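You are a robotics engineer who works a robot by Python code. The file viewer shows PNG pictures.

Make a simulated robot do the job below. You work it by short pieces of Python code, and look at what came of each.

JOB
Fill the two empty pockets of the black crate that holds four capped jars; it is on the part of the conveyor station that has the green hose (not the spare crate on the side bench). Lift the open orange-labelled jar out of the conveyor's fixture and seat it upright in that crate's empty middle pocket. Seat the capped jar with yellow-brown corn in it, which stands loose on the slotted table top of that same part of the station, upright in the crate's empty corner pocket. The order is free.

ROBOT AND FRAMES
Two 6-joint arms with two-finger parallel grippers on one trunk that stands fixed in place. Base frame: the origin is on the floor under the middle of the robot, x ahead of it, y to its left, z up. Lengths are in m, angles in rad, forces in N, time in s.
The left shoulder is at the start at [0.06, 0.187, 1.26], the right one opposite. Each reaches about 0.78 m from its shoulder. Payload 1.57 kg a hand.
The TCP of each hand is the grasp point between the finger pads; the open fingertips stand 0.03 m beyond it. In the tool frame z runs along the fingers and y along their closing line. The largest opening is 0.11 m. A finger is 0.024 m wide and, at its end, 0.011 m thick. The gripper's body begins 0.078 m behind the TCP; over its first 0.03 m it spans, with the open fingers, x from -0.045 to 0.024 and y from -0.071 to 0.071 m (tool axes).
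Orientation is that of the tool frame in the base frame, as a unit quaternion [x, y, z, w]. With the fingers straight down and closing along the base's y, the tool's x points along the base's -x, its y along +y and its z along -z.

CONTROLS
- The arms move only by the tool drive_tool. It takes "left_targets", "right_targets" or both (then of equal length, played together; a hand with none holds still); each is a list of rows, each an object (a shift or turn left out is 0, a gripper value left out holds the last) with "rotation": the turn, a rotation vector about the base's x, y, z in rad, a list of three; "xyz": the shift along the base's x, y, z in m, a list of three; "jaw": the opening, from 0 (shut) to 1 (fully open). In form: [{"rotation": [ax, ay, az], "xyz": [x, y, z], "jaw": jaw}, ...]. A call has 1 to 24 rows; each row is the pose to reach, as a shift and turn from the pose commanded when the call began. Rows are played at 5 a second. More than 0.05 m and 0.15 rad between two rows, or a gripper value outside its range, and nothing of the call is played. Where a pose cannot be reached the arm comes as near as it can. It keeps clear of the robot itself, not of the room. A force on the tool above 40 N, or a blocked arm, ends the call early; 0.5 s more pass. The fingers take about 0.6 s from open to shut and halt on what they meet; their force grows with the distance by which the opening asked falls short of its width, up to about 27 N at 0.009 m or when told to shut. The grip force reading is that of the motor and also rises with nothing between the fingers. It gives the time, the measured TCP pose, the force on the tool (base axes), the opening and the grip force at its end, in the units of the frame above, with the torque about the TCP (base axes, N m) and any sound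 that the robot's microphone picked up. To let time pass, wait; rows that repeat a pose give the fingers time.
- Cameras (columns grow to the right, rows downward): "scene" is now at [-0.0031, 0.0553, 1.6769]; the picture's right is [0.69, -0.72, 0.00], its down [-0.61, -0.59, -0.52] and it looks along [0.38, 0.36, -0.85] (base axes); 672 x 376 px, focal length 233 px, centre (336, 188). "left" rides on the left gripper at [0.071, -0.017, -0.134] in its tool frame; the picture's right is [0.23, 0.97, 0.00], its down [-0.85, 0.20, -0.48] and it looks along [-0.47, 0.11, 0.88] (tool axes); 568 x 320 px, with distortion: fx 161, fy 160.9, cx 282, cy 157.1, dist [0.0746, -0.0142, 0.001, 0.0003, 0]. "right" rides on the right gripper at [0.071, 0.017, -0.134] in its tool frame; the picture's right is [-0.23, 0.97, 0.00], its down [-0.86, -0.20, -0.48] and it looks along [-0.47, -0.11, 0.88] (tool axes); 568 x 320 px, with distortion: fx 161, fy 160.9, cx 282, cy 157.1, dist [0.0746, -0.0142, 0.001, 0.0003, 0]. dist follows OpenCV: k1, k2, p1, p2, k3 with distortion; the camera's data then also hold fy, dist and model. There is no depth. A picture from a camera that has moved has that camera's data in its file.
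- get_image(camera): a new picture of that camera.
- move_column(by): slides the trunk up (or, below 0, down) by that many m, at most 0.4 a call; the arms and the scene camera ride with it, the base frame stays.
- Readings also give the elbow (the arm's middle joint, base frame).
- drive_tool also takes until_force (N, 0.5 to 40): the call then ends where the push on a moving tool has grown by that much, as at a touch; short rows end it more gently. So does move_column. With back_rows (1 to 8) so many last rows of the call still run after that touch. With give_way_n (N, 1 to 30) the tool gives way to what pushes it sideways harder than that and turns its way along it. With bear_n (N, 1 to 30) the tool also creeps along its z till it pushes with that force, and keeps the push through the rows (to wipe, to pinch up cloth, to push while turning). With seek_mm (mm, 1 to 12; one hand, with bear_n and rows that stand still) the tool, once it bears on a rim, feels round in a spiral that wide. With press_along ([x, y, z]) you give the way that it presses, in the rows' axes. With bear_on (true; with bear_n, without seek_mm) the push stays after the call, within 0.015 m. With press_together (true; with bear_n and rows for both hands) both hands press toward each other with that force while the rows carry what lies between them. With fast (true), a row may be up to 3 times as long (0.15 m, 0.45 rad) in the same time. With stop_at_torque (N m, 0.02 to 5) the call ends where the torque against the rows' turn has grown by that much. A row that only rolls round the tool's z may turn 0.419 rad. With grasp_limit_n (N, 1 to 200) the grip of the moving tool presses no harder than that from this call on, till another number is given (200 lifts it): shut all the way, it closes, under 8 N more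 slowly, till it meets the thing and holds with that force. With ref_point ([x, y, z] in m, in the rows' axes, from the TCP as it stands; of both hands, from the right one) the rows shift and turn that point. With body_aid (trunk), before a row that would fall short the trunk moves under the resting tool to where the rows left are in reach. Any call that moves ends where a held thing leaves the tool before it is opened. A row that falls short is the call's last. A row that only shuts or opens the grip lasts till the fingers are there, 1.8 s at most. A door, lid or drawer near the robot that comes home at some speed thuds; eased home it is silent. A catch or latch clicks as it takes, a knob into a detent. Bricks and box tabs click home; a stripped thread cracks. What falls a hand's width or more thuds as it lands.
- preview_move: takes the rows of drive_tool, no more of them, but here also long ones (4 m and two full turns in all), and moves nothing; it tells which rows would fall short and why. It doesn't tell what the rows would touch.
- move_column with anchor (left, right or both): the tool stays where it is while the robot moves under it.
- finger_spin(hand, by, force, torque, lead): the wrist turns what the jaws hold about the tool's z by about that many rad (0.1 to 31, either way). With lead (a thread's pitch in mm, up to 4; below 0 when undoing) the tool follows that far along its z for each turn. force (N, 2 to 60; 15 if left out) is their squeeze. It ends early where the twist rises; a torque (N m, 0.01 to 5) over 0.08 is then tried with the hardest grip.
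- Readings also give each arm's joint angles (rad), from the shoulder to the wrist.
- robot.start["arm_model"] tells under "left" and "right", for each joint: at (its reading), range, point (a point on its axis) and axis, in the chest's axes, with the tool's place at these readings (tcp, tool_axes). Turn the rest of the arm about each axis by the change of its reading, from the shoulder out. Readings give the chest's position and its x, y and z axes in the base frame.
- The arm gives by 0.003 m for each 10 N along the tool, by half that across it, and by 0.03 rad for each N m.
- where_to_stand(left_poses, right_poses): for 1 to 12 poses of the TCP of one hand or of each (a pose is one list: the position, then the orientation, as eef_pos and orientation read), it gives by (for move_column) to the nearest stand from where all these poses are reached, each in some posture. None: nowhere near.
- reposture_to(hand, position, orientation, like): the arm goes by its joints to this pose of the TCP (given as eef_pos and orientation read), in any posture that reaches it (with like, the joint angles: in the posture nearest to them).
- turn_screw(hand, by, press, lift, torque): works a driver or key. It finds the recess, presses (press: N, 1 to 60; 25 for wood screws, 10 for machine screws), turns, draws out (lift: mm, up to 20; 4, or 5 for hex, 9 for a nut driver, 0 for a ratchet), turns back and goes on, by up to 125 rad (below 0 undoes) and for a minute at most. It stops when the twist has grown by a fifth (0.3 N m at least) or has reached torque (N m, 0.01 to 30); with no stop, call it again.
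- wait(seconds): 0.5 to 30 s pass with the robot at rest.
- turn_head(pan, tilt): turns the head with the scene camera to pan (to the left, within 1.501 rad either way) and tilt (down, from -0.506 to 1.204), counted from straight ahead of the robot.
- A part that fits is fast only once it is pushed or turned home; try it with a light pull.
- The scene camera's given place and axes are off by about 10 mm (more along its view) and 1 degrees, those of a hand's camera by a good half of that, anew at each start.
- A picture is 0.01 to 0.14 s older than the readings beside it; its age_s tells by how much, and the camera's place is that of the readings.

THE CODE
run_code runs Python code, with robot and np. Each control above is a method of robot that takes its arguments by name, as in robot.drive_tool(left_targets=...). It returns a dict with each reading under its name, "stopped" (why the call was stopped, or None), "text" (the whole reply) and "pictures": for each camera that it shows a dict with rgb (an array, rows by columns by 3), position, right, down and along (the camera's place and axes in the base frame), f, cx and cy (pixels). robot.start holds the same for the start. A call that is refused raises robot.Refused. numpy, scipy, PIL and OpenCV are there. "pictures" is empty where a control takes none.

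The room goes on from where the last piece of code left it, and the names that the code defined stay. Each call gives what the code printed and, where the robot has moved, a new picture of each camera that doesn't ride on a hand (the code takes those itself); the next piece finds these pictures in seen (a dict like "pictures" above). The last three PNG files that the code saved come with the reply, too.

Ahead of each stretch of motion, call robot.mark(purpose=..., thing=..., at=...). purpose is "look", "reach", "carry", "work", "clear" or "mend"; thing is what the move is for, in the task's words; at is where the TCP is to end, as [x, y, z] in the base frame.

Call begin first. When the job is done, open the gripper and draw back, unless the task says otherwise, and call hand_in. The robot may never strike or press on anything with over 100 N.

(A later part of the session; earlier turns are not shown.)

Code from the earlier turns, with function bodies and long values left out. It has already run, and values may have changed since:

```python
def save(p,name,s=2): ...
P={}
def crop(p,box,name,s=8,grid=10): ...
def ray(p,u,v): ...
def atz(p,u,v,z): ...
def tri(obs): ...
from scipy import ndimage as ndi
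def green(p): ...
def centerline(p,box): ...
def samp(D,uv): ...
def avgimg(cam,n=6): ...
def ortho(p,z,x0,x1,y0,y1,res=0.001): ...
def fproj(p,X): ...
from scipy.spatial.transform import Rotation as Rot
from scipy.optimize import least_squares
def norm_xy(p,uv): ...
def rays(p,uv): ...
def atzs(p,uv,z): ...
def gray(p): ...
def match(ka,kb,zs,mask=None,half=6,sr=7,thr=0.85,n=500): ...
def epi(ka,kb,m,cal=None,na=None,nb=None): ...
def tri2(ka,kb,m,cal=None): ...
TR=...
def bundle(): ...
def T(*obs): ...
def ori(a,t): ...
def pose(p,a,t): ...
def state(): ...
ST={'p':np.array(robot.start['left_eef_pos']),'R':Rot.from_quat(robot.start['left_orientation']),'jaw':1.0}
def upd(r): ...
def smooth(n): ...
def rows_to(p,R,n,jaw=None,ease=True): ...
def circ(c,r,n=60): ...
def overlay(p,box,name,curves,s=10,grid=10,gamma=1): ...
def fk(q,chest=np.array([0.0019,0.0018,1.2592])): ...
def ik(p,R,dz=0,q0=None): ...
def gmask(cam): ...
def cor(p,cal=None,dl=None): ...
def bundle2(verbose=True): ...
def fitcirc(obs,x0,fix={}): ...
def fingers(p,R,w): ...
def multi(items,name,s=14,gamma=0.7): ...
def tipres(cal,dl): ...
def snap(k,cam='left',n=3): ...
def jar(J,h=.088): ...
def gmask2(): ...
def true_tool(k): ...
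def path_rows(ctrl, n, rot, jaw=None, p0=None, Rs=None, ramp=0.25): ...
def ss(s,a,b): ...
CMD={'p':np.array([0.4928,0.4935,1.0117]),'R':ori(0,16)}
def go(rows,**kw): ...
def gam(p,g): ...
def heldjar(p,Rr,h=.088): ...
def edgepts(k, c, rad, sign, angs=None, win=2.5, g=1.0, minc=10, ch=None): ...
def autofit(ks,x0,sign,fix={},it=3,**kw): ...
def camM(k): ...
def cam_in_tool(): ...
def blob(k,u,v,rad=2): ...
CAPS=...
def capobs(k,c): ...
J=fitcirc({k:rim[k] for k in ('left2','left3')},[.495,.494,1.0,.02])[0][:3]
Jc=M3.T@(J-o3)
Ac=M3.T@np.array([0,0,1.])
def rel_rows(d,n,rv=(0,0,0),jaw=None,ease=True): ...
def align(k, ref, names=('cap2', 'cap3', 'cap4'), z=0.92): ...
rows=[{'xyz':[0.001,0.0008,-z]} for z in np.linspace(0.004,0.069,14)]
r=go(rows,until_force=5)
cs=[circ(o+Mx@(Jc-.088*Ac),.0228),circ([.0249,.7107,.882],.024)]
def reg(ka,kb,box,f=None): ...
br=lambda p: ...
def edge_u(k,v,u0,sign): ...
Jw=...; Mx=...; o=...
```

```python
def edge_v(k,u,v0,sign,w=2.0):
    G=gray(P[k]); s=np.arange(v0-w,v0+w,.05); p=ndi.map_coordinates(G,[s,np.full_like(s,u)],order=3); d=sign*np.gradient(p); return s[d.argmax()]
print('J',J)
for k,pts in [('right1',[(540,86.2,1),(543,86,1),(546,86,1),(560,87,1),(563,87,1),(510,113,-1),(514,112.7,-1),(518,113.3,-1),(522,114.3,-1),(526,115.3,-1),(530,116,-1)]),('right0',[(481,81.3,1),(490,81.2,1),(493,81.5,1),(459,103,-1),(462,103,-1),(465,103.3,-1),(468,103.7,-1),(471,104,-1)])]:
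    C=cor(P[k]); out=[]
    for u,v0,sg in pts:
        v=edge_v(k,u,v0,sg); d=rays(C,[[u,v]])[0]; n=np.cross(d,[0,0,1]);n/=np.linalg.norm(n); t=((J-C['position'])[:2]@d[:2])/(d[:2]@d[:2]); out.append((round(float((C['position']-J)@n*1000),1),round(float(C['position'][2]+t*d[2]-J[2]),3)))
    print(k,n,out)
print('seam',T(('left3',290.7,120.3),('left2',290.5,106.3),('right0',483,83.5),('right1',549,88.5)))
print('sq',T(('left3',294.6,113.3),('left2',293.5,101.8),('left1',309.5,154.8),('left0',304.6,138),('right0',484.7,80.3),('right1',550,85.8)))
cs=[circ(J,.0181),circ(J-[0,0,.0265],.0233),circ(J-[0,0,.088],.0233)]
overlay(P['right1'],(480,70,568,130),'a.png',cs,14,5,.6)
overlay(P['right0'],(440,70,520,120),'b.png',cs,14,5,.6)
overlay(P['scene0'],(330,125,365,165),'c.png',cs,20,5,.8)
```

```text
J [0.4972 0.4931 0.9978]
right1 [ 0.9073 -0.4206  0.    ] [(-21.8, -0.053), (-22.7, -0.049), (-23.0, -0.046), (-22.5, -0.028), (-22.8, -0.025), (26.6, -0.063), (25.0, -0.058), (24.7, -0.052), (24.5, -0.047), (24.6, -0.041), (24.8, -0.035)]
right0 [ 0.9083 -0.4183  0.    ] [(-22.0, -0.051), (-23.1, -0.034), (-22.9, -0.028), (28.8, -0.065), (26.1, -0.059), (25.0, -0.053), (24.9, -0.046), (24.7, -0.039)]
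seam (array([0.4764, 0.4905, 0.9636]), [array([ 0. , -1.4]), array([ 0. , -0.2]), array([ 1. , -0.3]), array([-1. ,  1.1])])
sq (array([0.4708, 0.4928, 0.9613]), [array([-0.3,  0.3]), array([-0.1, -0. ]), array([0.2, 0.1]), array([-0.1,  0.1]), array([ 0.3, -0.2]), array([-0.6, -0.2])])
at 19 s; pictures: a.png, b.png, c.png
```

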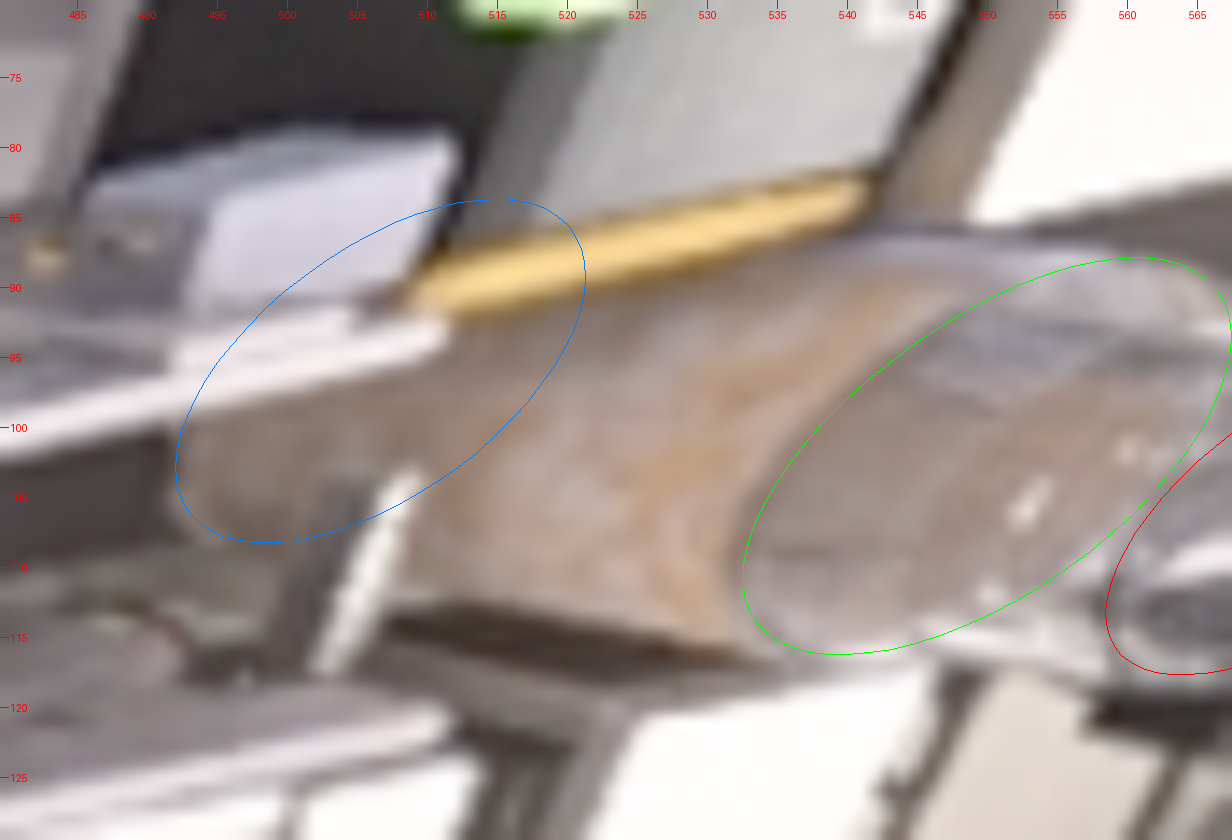

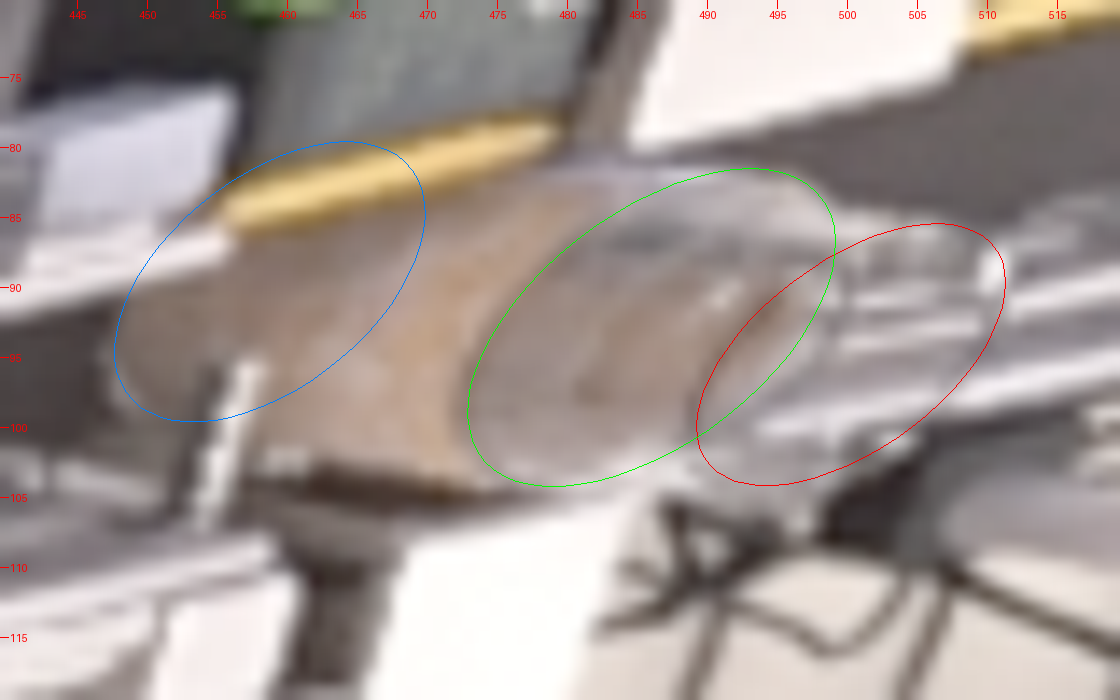

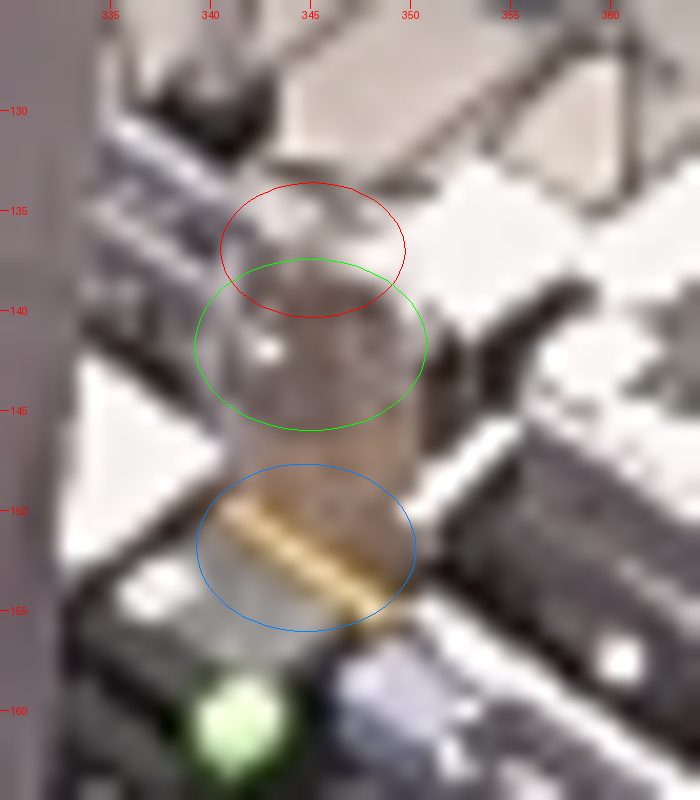

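```python
rows=[{'xyz':[-0.0002,-0.0014,0.0002]},{'xyz':[-0.0002,-0.0014,-0.002]}]+[{'xyz':[-0.0004,-0.0014,-z]} for z in np.linspace(0.006,0.060,12)]
r=go(rows,until_force=6)
snap('left9',n=8)
save(P['left9'],'a.png');crop(gam(P['left9'],.6),(215,70,350,190),'b.png',8,5)
o,Mx=camM('left9'); print('rim',o+Mx@Jc)
```

```text
{'stopped': "stopped in row 4 (left hand): the force on the tool changed by as much as was asked; the commanded pose now lies on the row's line, as far along as the tool got", 't': 20.0, 'left_eef_pos': [0.0257, 0.7031, 0.9849], 'left_orientation': [-0.699, 0.701, 0.1, 0.098], 'left_force': [0.3, -2.0, 0.8], 'left_ft_torque': [-0.09, 0.03, 0.0], 'left_width': 0.0372, 'left_grasp_force': 16.0, 'left_joint angles': [1.646, 0.778, 0.0, 1.419, 0.031, 0.661, -0.099], 'left_elbow': [0.04, 0.4093, 1.3402], "left joints allow a turn about the tool's z of": [2.793, -2.967], 'chest position': [0.0006, 0.0017, 1.1599]}
meas-cmd [0. 0. 0.] [0. 0. 0.]
rim [0.0254 0.7104 0.9716]
at 20 s; pictures: scene, a.png, b.png
```

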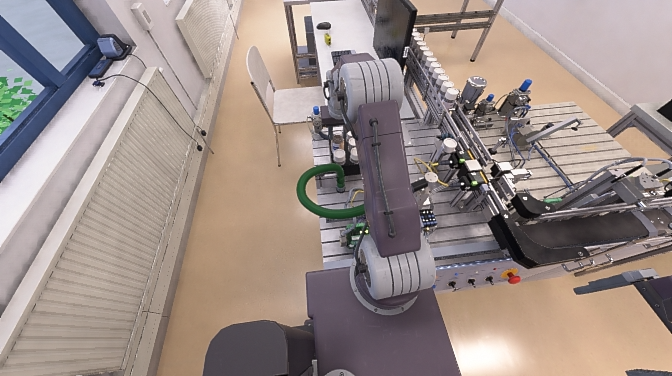

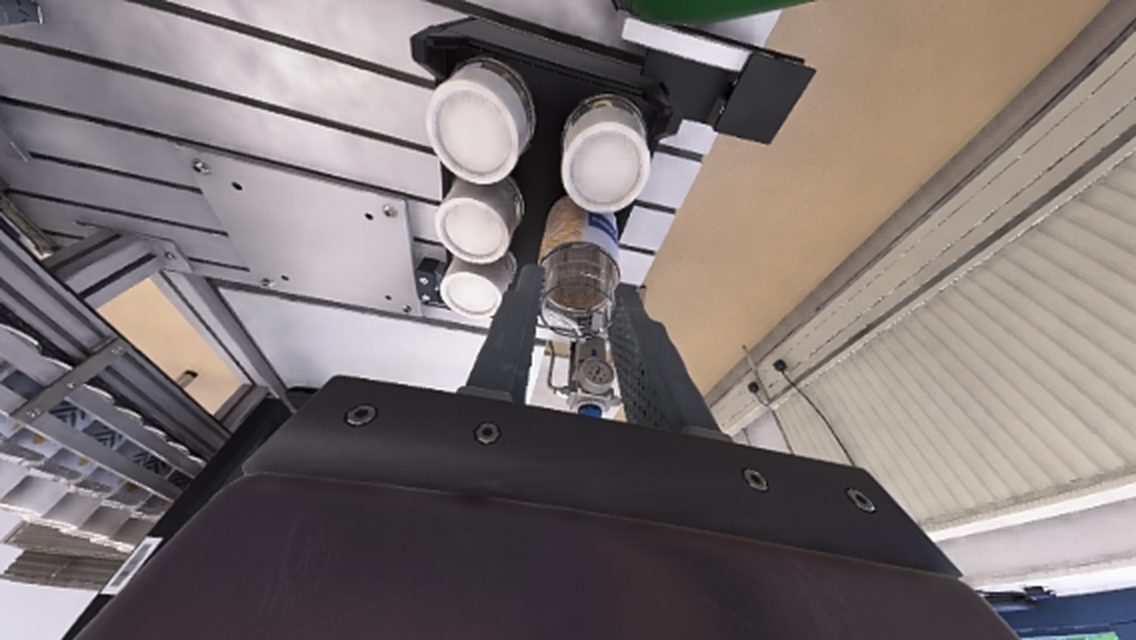

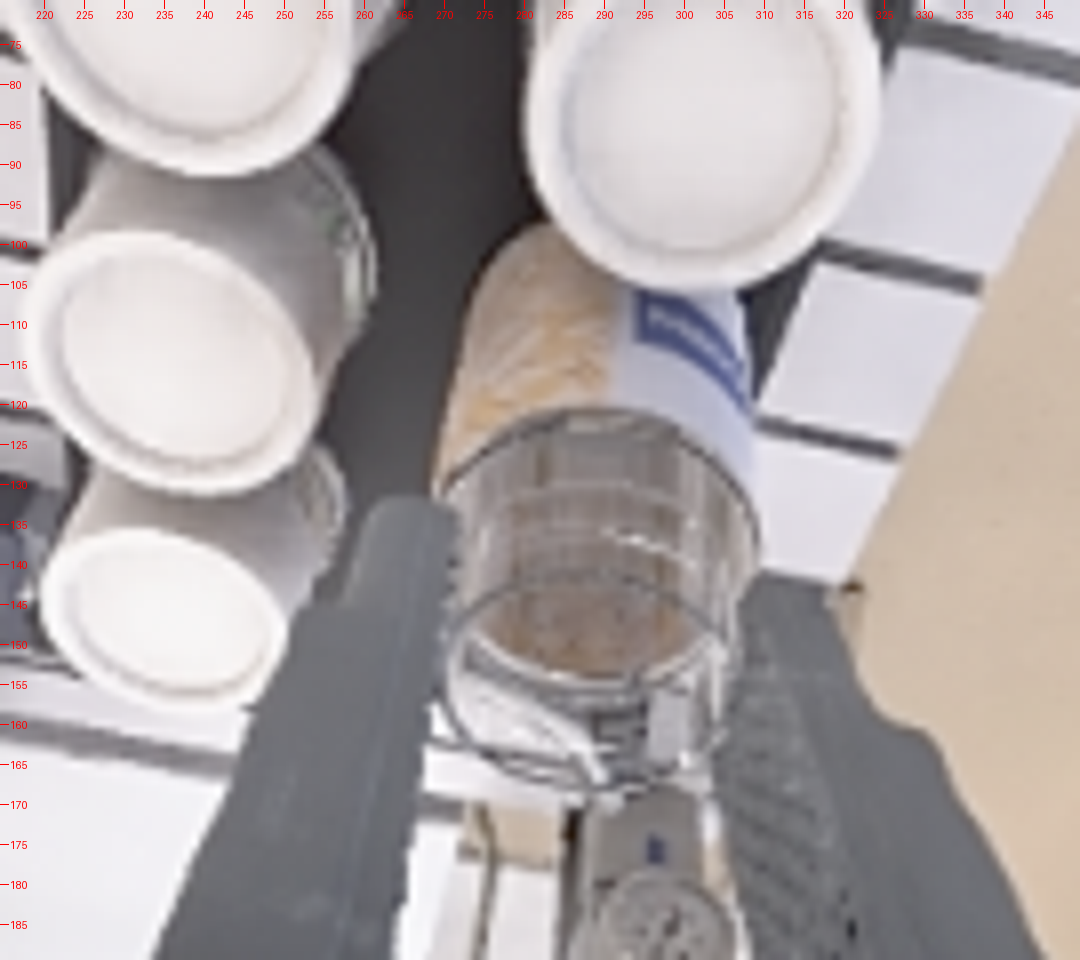

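```python
snap('left9',n=16)
align('left9','left6')
o,Mx=camM('left9'); Jw=o+Mx@Jc; print('rim',Jw,'bottom',o+Mx@(Jc-.088*Ac))
for a,b in [('left7','left8'),('left8','left9')]:
    print(a,b,'label',reg(a,b,(292,109,305,119)),'edge',reg(a,b,(276,106,293,119),br),'labeltop',reg(a,b,(272,119,284,127)),reg(a,b,(297,120,306,130)),'base',reg(a,b,(272,97,281,108)),'cap4',reg(a,b,(278,62,322,96)),'j2 base',reg(a,b,(252,90,265,115)),'tab',reg(a,b,(325,40,342,70)),'plate',reg(a,b,(178,100,202,114)),'block',reg(a,b,(352,50,400,75)))
for k in ['left7','left8','left9']:
    e=edgepts(k,np.array([.0249,.7109,.882]),.0235 if k!='left7' else .021,1,angs=np.arange(-65,5,5),win=2.5,minc=3); X=atzs(cor(P[k]),e,.882)-[.0249,.7109,.882]
    print(k,[(int(round(np.degrees(np.arctan2(x[1],x[0])))),round(float(np.hypot(*x[:2])*1000),1)) for x in X])
def stretch(p,hi=70):
    q=dict(p); q['rgb']=np.clip(p['rgb']*(255/hi),0,255).astype(np.uint8); return q
multi([(stretch(P['left8']),(265,85,315,125)),(stretch(P['left9']),(265,85,315,125)),(P['left8'],(265,85,315,125)),(P['left9'],(265,85,315,125))],'a.png',12,.7)
crop(stretch(P['left5'],50),(325,72,375,135),'b.png',16,5)
crop(gam(P['left1'],.9),(350,0,420,60),'c.png',14,5)
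```

```text
cap2 [0.0892 0.7113 0.92   0.0213] (array([0.0885, 0.7107, 0.92  , 0.0212]), {'left9': 30}, 0.11)
cap3 [0.0889 0.6601 0.92   0.0213] (array([0.0884, 0.6596, 0.92  , 0.0211]), {'left9': 31}, 0.14)
cap4 [0.0248 0.6603 0.92   0.0214] (array([0.0242, 0.6598, 0.92  , 0.0213]), {'left9': 31}, 0.15)
[ 0.0004 -0.0002  0.0001 -0.0003 -0.0011  0.0001] [-0.0075  0.0079  0.033  -0.0169 -0.033  -0.006 ]
rim [0.0259 0.7097 0.9707] bottom [0.0254 0.7103 0.8827]
left7 left8 label (array([-0.2079,  0.1414]), np.float64(3.7036854515667383)) edge (array([0.0404, 0.2601]), np.float64(1.7948533669306865)) labeltop (array([0.0195, 0.0313]), np.float64(2.4065052502788427)) (array([-0.186 , -0.0825]), np.float64(2.0239760846325603)) base (array([-0.3401,  0.4919]), np.float64(5.862838587067958)) cap4 (array([1.06  , 2.2811]), np.float64(10.661054291591322)) j2 base (array([0.0623, 2.5332]), np.float64(5.819239217953312)) tab (array([2.8759, 1.9747]), np.float64(6.11635808768638)) plate (array([-1.4707,  1.6052]), np.float64(5.628368373509394)) block (array([3.6361, 1.9508]), np.float64(6.039664679086717))
left8 left9 label (array([-0.14  ,  0.0839]), np.float64(2.6404689957580456)) edge (array([-0.039 ,  0.0823]), np.float64(0.5424863189682195)) labeltop (array([0.0103, 0.0139]), np.float64(1.6770722500173751)) (array([-0.208 , -0.1248]), np.float64(1.7649104782720015)) base (array([-0.1813,  0.6762]), np.float64(2.9992492179810295)) cap4 (array([-0.2502,  1.1274]), np.float64(3.5530619520026043)) j2 base (array([-0.1383,  0.6669]), np.float64(3.2276157107663654)) tab (array([-0.1018,  0.8379]), np.float64(3.480144944210893)) plate (array([ 0.19  , -0.1206]), np.float64(2.7642827304538726)) block (array([0.042 , 0.4028]), np.float64(3.2030989601891453))
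left7 [(-65, 23.3), (-55, 20.2), (-50, 19.9), (-45, 19.8), (-40, 20.2), (-35, 20.3), (-30, 20.2), (-25, 20.5), (-20, 20.7), (-15, 21.0), (-10, 21.1), (-5, 21.6), (0, 21.7)]
left8 [(-65, 25.4), (-60, 23.6), (-50, 23.0), (-45, 22.6), (-40, 23.0), (-35, 23.4), (-30, 23.4), (-25, 23.4), (-20, 23.4), (-15, 23.2), (-10, 23.2), (-5, 23.6), (0, 23.6)]
left9 [(-65, 25.3), (-60, 22.6), (-50, 22.6), (-45, 23.0), (-40, 23.1), (-35, 23.2), (-30, 23.4), (-25, 23.2), (-20, 23.4), (-15, 23.4), (-10, 23.2), (-5, 23.6), (0, 23.6)]
at 20 s; pictures: a.png, b.png, c.png
```

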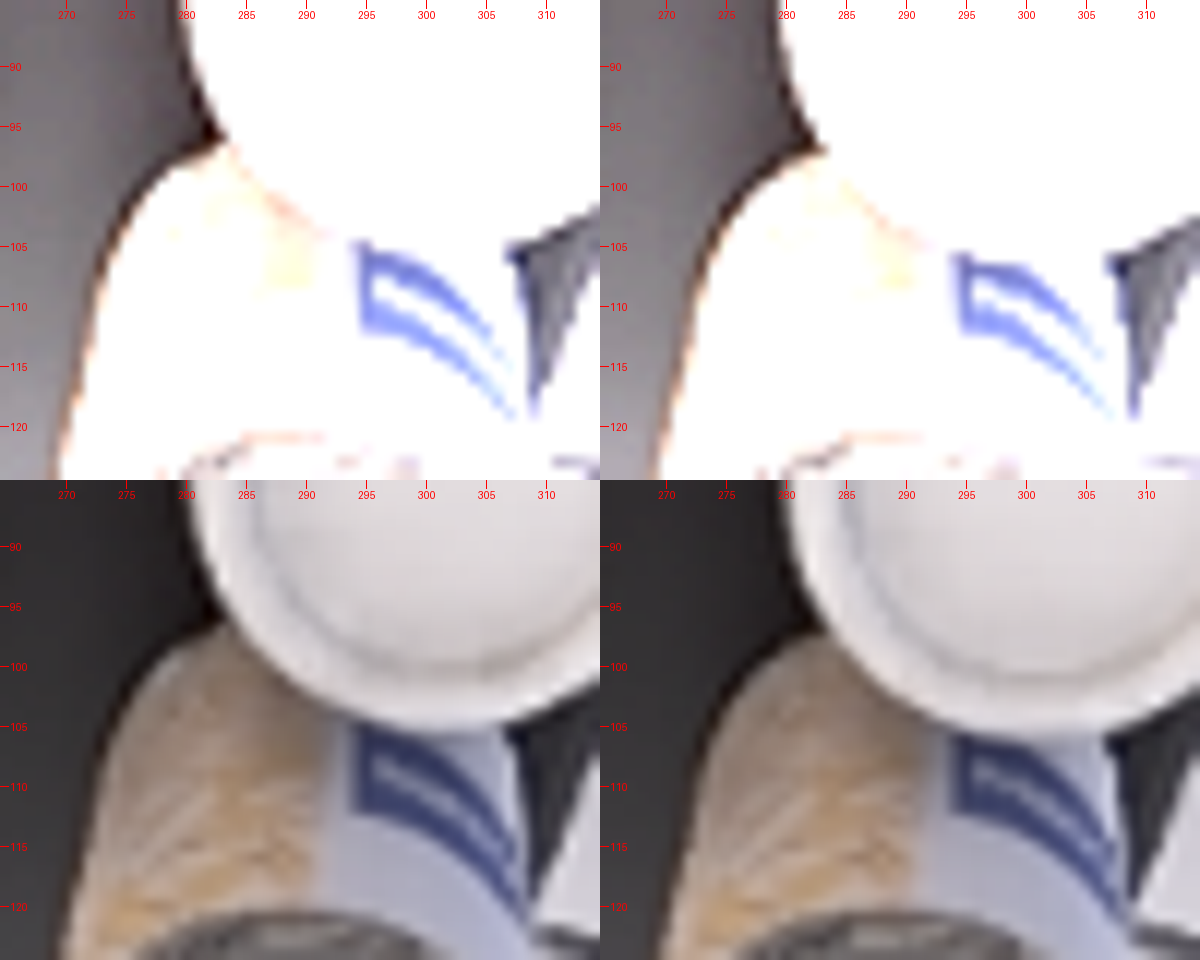

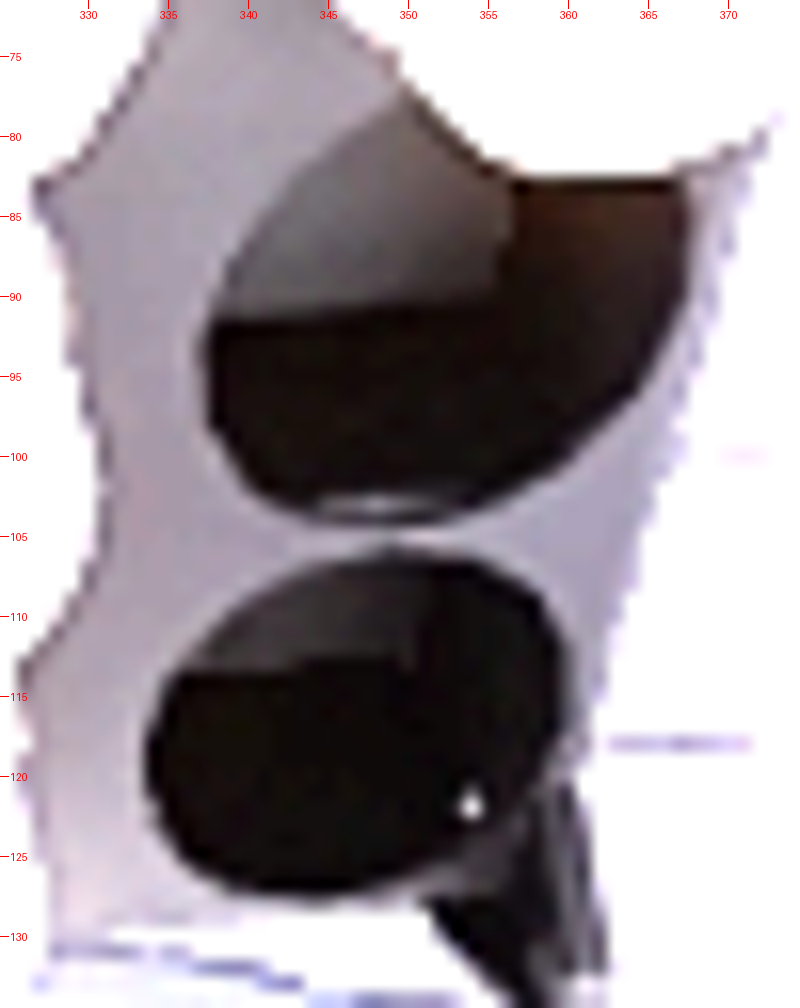

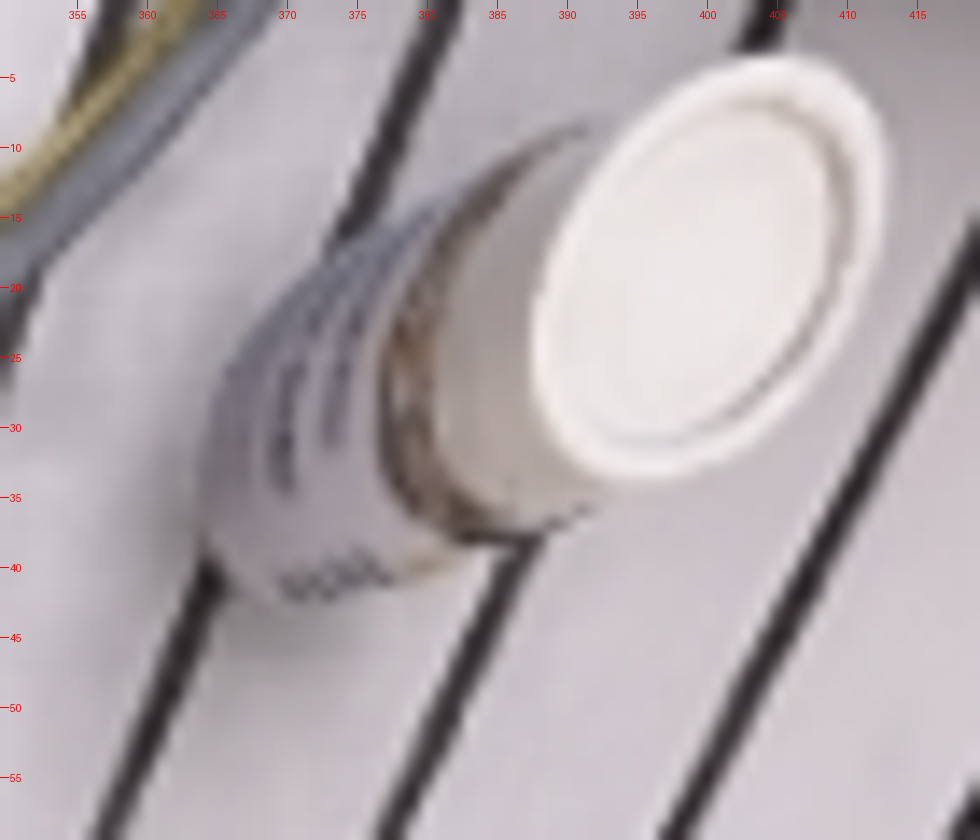

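```python
robot.mark(purpose='carry',thing='open orange-labelled jar',at=[0.0257,0.703,0.932])
r=robot.drive_tool(left_targets=[{'xyz':[0,0,0]}]*3,bear_n=7,seek_mm=3,press_along=[0,0,-1]); upd(r); print(r['text'][-500:])
CMD['p']=ST['p'].copy();CMD['R']=ST['R']
snap('left10',n=8)
save(P['left10'],'a.png');crop(gam(P['left10'],.6),(215,70,350,190),'b.png',8,5)
o,Mx=camM('left10'); print('rim',o+Mx@Jc,'bottom',o+Mx@(Jc-.088*Ac))
```

```text
{'stopped': 'stopped in row 3 (left hand): it sank and bears again, or is held from two sides; the commanded pose is now the measured one', 't': 30.5, 'left_eef_pos': [0.0284, 0.7061, 0.9277], 'left_orientation': [-0.696, 0.702, 0.112, 0.102], 'left_force': [0.2, 0.0, 1.2], 'left_mean force': [0.16, -0.37, 2.52], 'left_ft_torque': [-0.11, -0.01, 0.02], 'left_width': 0.0371, 'left_grasp_force': 15.1, 'left_joint angles': [1.635, 0.883, 0.0, 1.477, 0.019, 0.476, -0.091], 'left_elbow': [0.0424, 0.4278, 1.3153], "left joints allow a turn about the tool's z of": [2.793, -3.142], 'chest position': [0.0006, 0.0022, 1.1599]}
1.332, 0.599]
right_elbow: [0.1963, -0.0966, 1.3972]
left joints allow a turn about the tool's z of: [2.793, -3.142]
the left tool went since the first touch: [0.0025, 0.0013, -0.0572]
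trunk travel left (down, up): [-0.688, 0.302]
chest position: [0.0006, 0.0022, 1.1599]
chest axes: [[1.0, 0.0, -0.0001], [0.0, 1.0, -0.002], [0.0001, 0.002, 1.0]]
head pan, tilt: [1.45, 1.0]
stopped in row 3 (left hand): it sank and bears again, or is held from two sides; the commanded pose is now the measured one
rim [0.0301 0.7107 0.9144] bottom [0.0285 0.7133 0.8265]
at 31 s; pictures: scene, a.png, b.png
```

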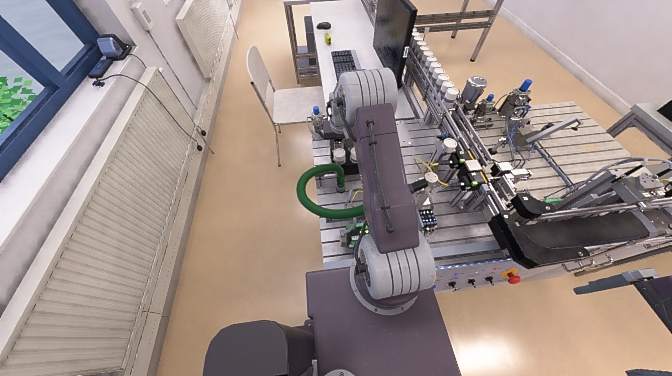

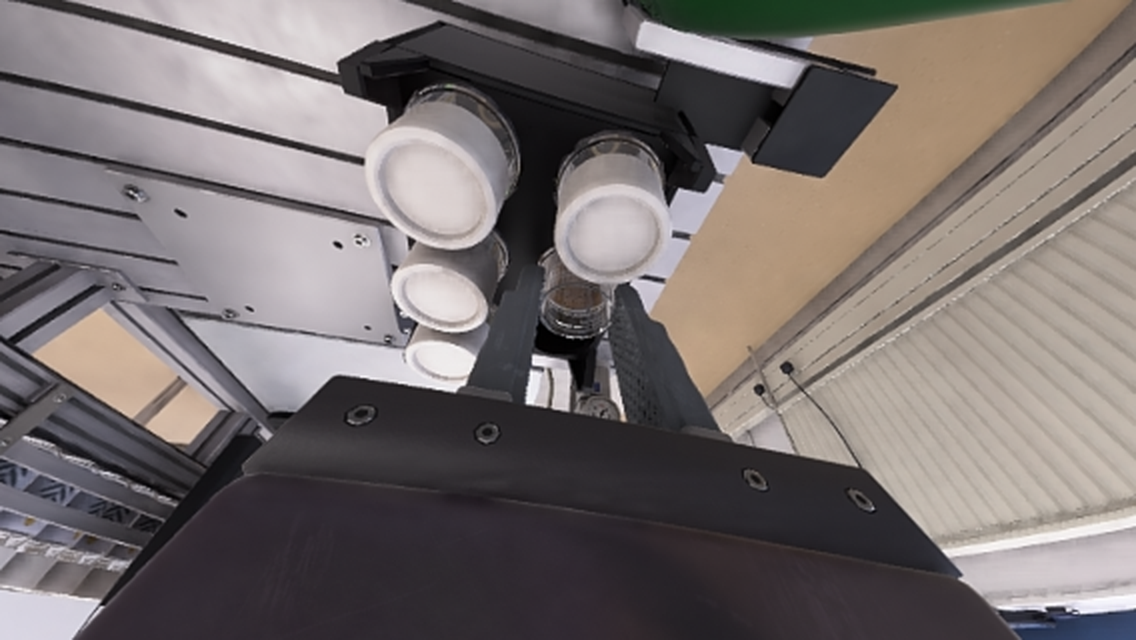

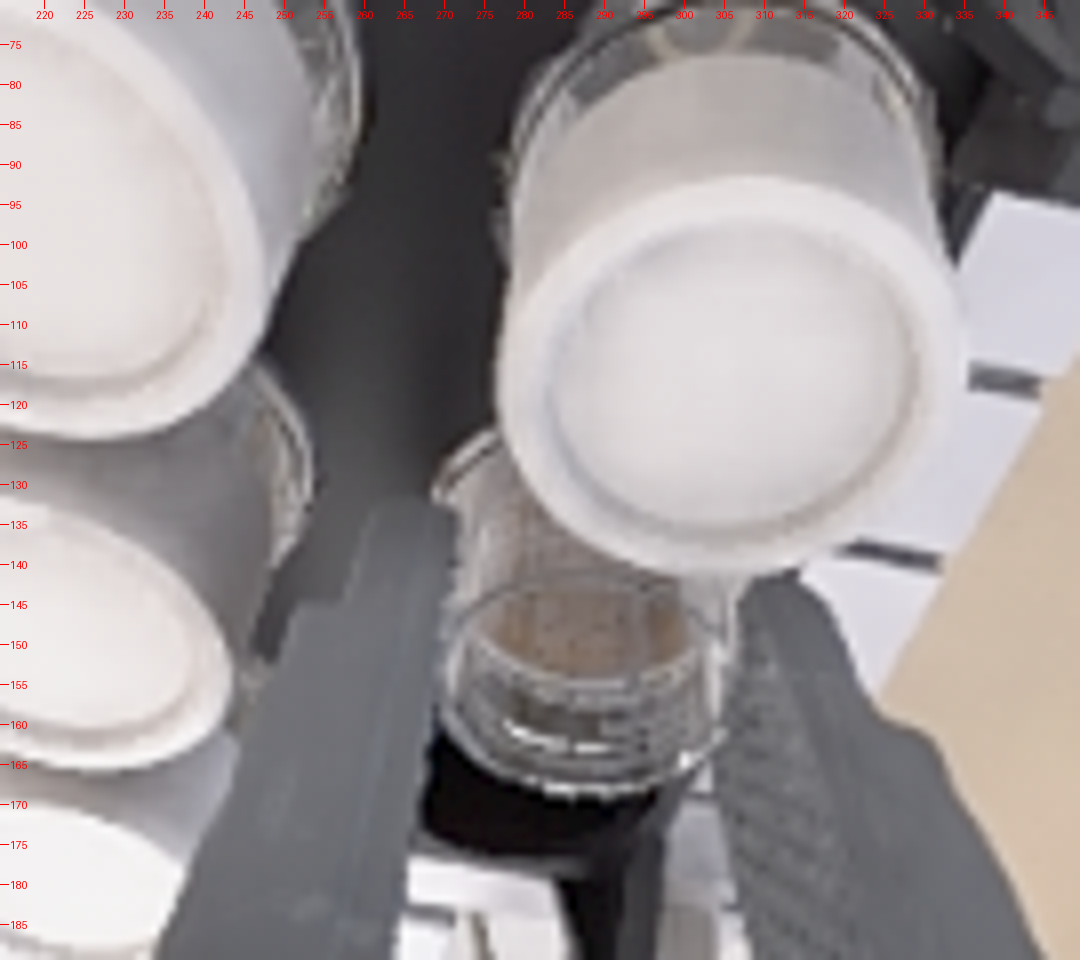

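```python
def align_fix(k,refs=('left6','left8'),zs=(0.783,0.79,0.80,0.82,0.84,0.86)):
    # register picture k on fixed things (not the crate), using triangulated track points
    Xs=[];uv=[]
    for t in TR[:3]:
        X=T(*t)[0]; u=fproj(cor(P[k]),X)[0]
        if 3<u[0]<560 and 3<u[1]<180: Xs.append(X);uv.append(blob(k,*u,rad=3)[1:])
    return np.array(Xs),np.array(uv)
Xs,uv=align_fix('left10'); print(fproj(cor(P['left10']),Xs)-uv)
for n in ('cap2','cap3','cap4'):
    for z in (.92,): print(n,autofit(['left10'],[CAPS[n][0]+.002,CAPS[n][1]+.001,z,.0214],1,fix={'z':z},minc=4,it=4))
snap('scene8','scene',8)
for nm,box in [('cap4',(331,147,346,163)),('hose',(294,170,312,205)),('blue',(310,103,322,116)),('edge',(326,131,331,162))]: print(nm,reg('scene5','scene8',box),reg('scene5','scene7',box))
multi([(P['scene5'],(320,125,365,180)),(P['scene8'],(320,125,365,180))],'a.png',14,.6)
multi([(P['left9'],(300,0,420,100)),(P['left10'],(335,0,455,100))],'b.png',6,.6)
```

```text
[[1.3276 0.5646]
 [1.8863 0.5058]
 [1.6045 0.4386]]
cap2 (array([0.093 , 0.7143, 0.92  , 0.0215]), {'left10': 32}, 0.14)
cap3 (array([0.0916, 0.6623, 0.92  , 0.0214]), {'left10': 35}, 0.13)
cap4 (array([0.0269, 0.6632, 0.92  , 0.0218]), {'left10': 27}, 0.45)
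cap4 (array([-0.2144, -0.791 ]), np.float64(18.285399998121974)) (array([-0.0337,  0.1741]), np.float64(20.744002930664735))
hose (array([ 0.0148, -0.0366]), np.float64(1.123637374616568)) (array([ 0.0204, -0.063 ]), np.float64(1.291922645375297))
blue (array([ 0.4209, -0.4718]), np.float64(25.79612323740567)) (array([-0.003 , -0.1522]), np.float64(20.209013799596182))
edge (array([-0.2212, -0.1939]), np.float64(22.21802518294389)) (array([-0.1401,  0.0482]), np.float64(11.452759314252607))
at 31 s; pictures: a.png, b.png
```

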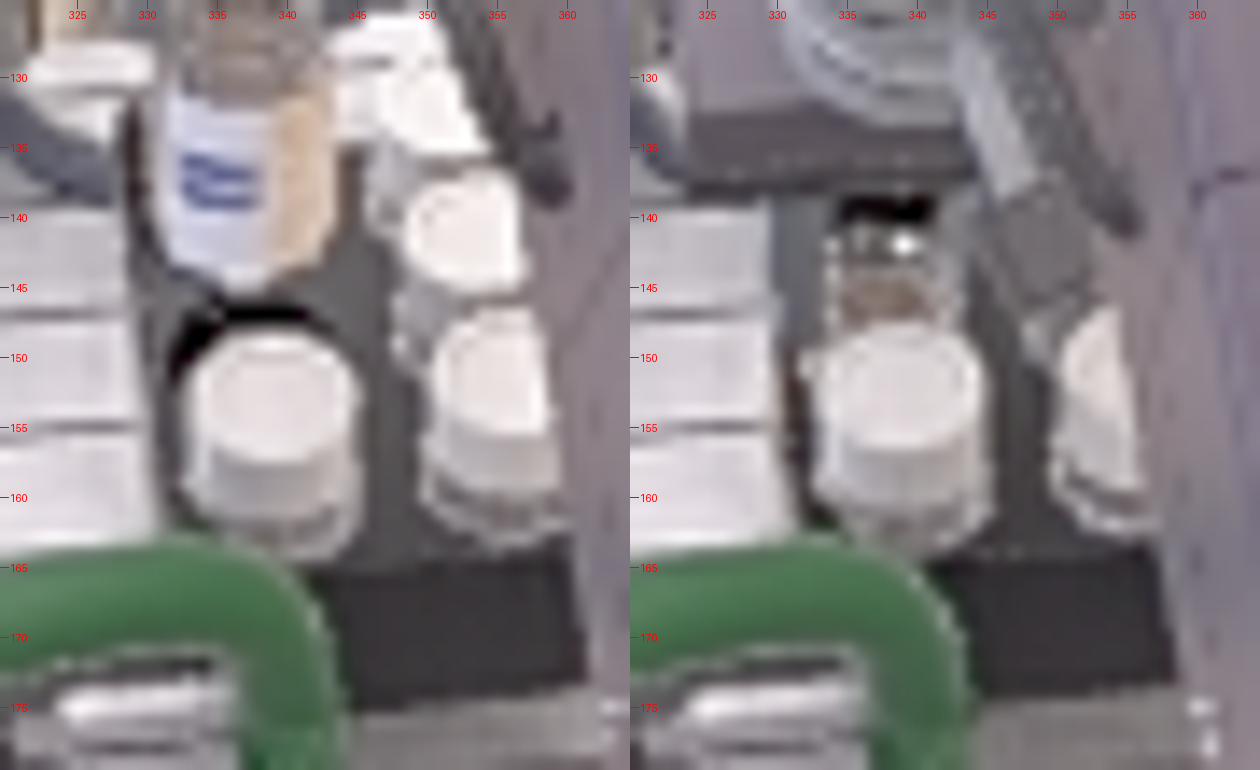

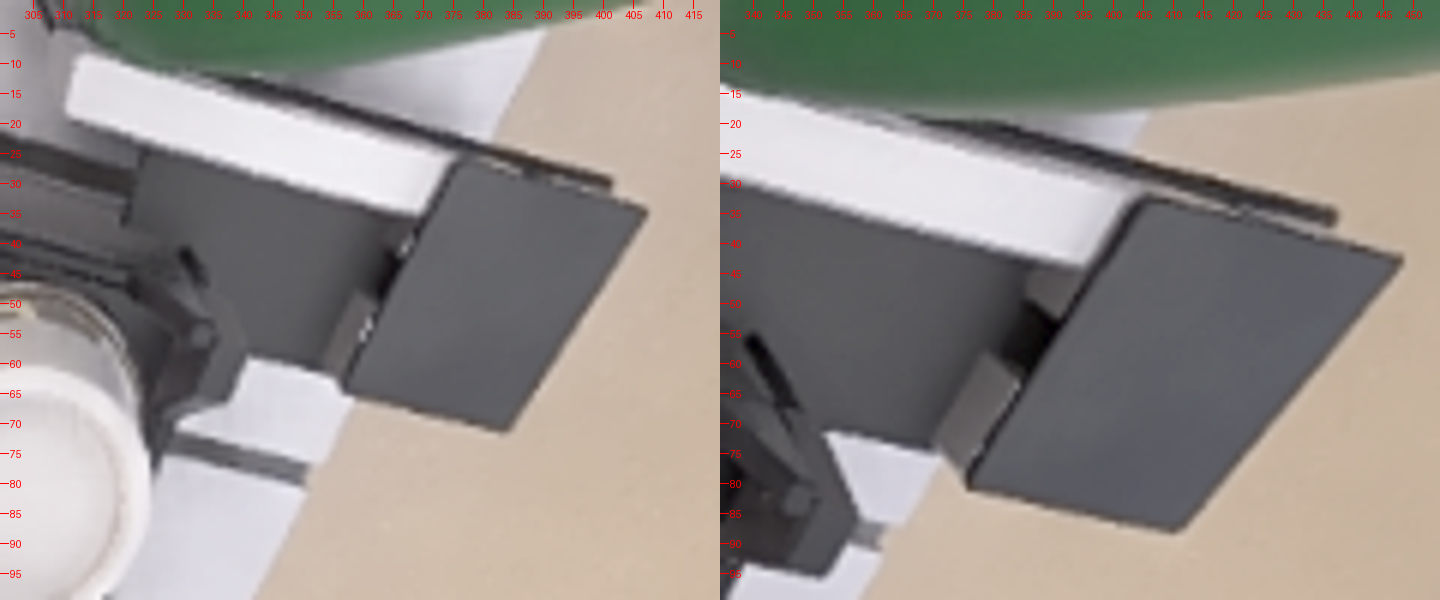

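```python
cj=autofit(['left5','left0','left1','scene3'],[.2,.5905,.877,.0215],1,minc=4)[0]; print(cj)
robot.mark(purpose='clear',thing='open orange-labelled jar',at=[0.028,0.706,0.98])
r=go([{'jaw':0.44}])
Rg=ori(38,17); zt=Rg.apply([0,0,1]); G=cj[:3]-[0,0,.0095]-.021*zt; pre=G+[-0.006,-0.005,0.058]; print(G,pre)
from scipy.spatial.transform import Slerp
def slerp(Ra,Rb,s): return Rot.from_rotvec((Rb*Ra.inv()).as_rotvec()*s)*Ra
p0=CMD['p'].copy();Ra_=CMD['R']
rows=path_rows([p0+[0,0,.03],p0+[0,0,.075],[.125,.63,.995],pre],14,lambda s:slerp(Ra_,Rg,ss(s,.18,1)),jaw=lambda s:.44+.24*ss(s,.25,.8),p0=p0,Rs=Ra_,ramp=.35)
print(np.array([x['xyz'] for x in rows])+p0)
robot.mark(purpose='reach',thing='capped jar with corn',at=[float(x) for x in G])
r=go(rows)
snap('left11',n=8);snap('scene9','scene',6)
save(P['left11'],'a.png');crop(P['scene9'],(290,100,440,230),'b.png',7)
overlay(P['left11'],(225,70,350,175),'c.png',[circ(cj[:3],.0213),circ(cj[:3]-[0,0,.094],.0233)]+fingers(ST['p'],ST['R'],r['left_width']),9,5)
```

```text
[0.1996 0.5918 0.8772 0.0213]
{'stopped': None, 't': 31.5, 'left_eef_pos': [0.0285, 0.7057, 0.9267], 'left_orientation': [-0.694, 0.703, 0.112, 0.105], 'left_force': [-1.2, -0.4, -0.7], 'left_mean force': [0.25, -0.2, 0.52], 'left_ft_torque': [-0.02, -0.01, -0.01], 'left_width': 0.0484, 'left_grasp_force': 0.1, 'left_joint angles': [1.637, 0.883, 0.0, 1.482, 0.023, 0.466, -0.096], 'left_elbow': [0.0426, 0.4296, 1.3155], "left joints allow a turn about the tool's z of": [2.793, -3.142], 'chest position': [0.0005, 0.002, 1.16]}
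meas-cmd [ 0.0001 -0.0004 -0.001 ] [ 0.0044 -0.0036 -0.0049]
[0.1947 0.588  0.8878] [0.1887 0.583  0.9458]
len 0.275 max step [0.026 0.13 ]
[[0.0284 0.7061 0.9319]
 [0.0284 0.7061 0.944 ]
 [0.0284 0.7061 0.9629]
 [0.0295 0.7053 0.9863]
 [0.0469 0.6915 0.998 ]
 [0.0675 0.6753 0.9994]
 [0.088  0.6592 0.9974]
 [0.1083 0.6434 0.992 ]
 [0.1282 0.6283 0.984 ]
 [0.1473 0.6138 0.9739]
 [0.1643 0.6011 0.9634]
 [0.1775 0.5913 0.9542]
 [0.1859 0.5851 0.948 ]
 [0.1887 0.583  0.9458]]
{'stopped': None, 't': 34.5, 'left_eef_pos': [0.1896, 0.5812, 0.9445], 'left_orientation': [-0.322, 0.935, 0.05, 0.141], 'left_force': [0.4, -0.5, -0.1], 'left_ft_torque': [0.01, 0.04, 0.03], 'left_width': 0.0742, 'left_grasp_force': 0.1, 'left_joint angles': [1.365, 0.618, 0.0, 1.965, 0.552, 0.372, -1.201], 'left_elbow': [0.1003, 0.3762, 1.3724], "left joints allow a turn about the tool's z of": [1.745, -4.189], 'chest position': [0.0011, 0.0018, 1.16]}
meas-cmd [ 0.0009 -0.0018 -0.0013] [ 0.0043 -0.0012  0.0005]
at 35 s; pictures: scene, a.png, b.png, c.png
```

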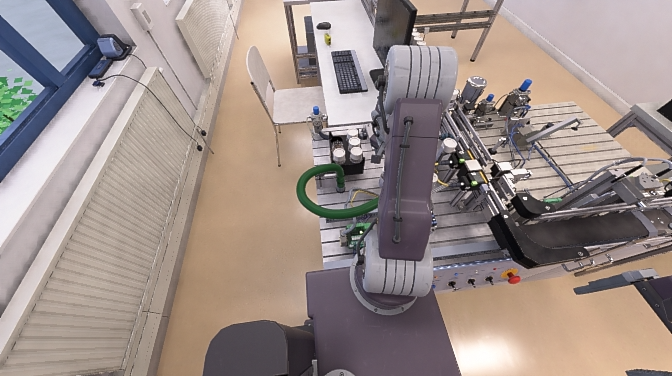

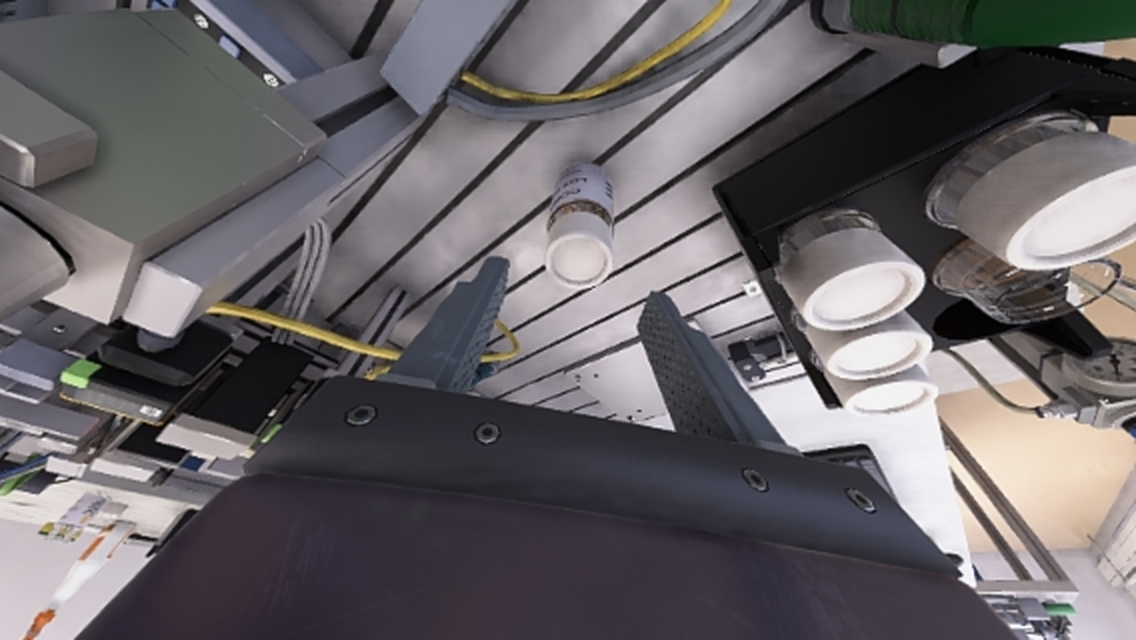

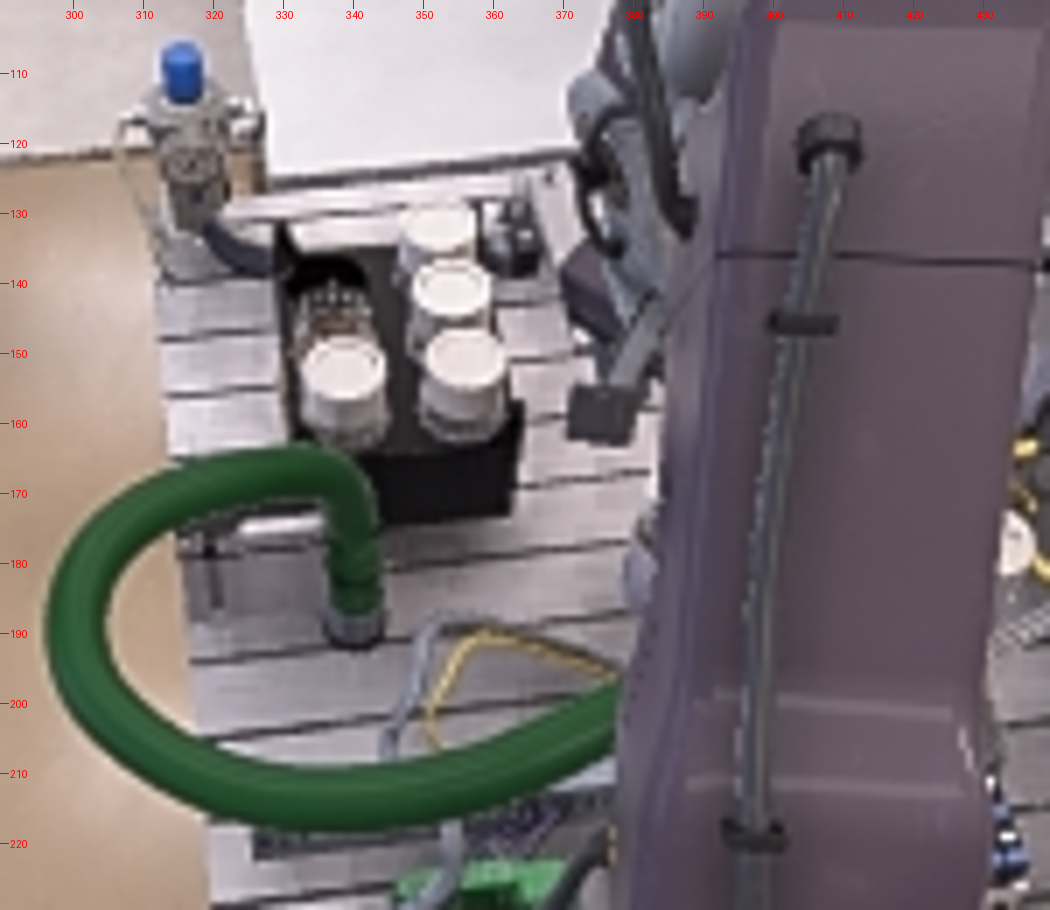

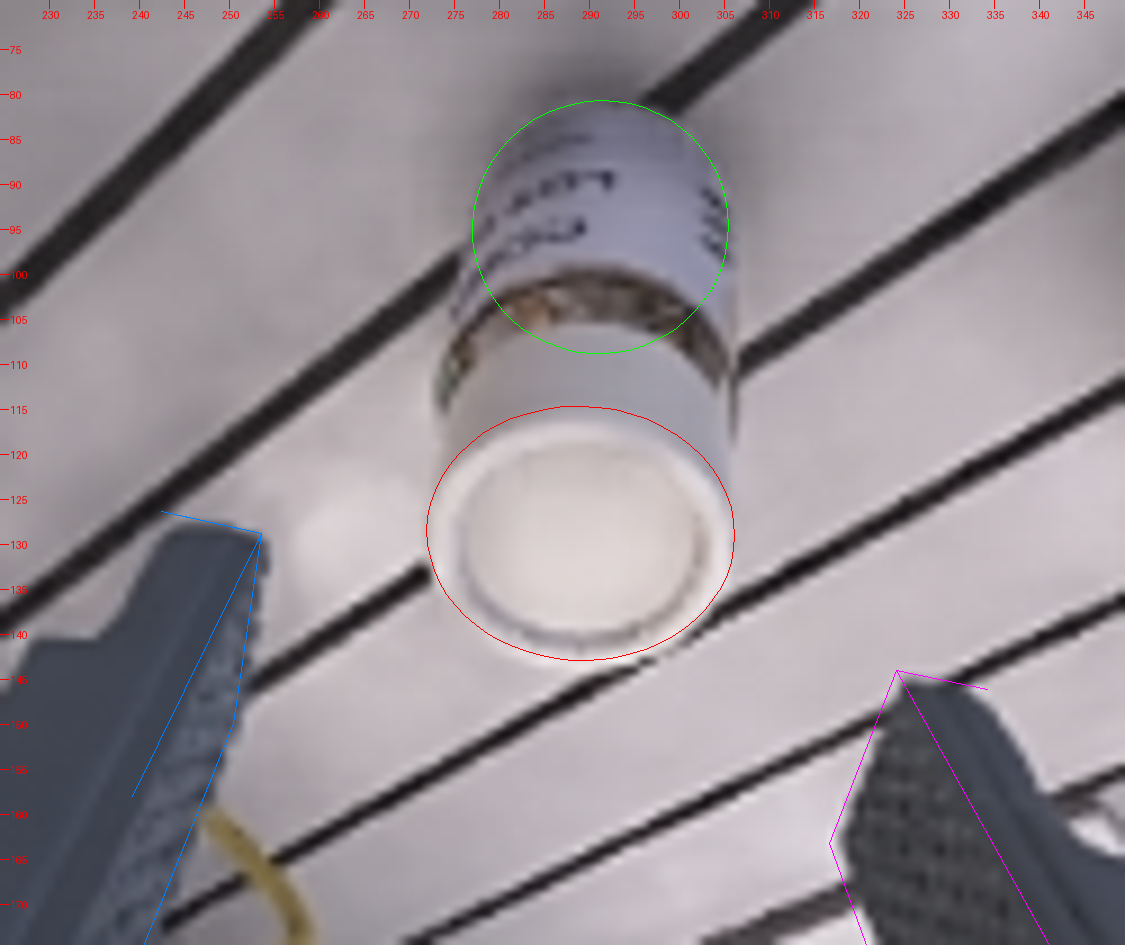

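```python
C=cor(P['left11'])
cs=[]
for uv in [(71,131),(100,146),(87,168),(62,158),(68,122),(55,161),(207,57)]:
    cs.append(np.array([atzs(C,[uv],z)[0] for z in (.85,.88,.91,.94,.97,1.0)])); print(uv,cs[-1][[1,3,4]].round(3).tolist())
overlay(P['left1'],(280,0,370,75),'a.png',cs,12,5,1.6)
print(autofit(['left11'],[.2007,.5927,.8772,.0213],1,fix={'z':.8772},minc=4))
```

```text
(71, 131) [[0.427, 0.424, 0.88], [0.314, 0.452, 0.94], [0.258, 0.466, 0.97]]
(100, 146) [[0.43, 0.453, 0.88], [0.316, 0.471, 0.94], [0.259, 0.48, 0.97]]
(87, 168) [[0.511, 0.454, 0.88], [0.368, 0.471, 0.94], [0.296, 0.48, 0.97]]
(62, 158) [[0.511, 0.425, 0.88], [0.368, 0.453, 0.94], [0.296, 0.467, 0.97]]
(68, 122) [[0.411, 0.419, 0.88], [0.304, 0.449, 0.94], [0.251, 0.464, 0.97]]
(55, 161) [[0.531, 0.419, 0.88], [0.38, 0.449, 0.94], [0.304, 0.464, 0.97]]
(207, 57) [[0.209, 0.485, 0.88], [0.176, 0.491, 0.94], [0.16, 0.494, 0.97]]
(array([0.2009, 0.5933, 0.8772, 0.0211]), {'left11': 27}, 0.21)
at 35 s; pictures: a.png
```

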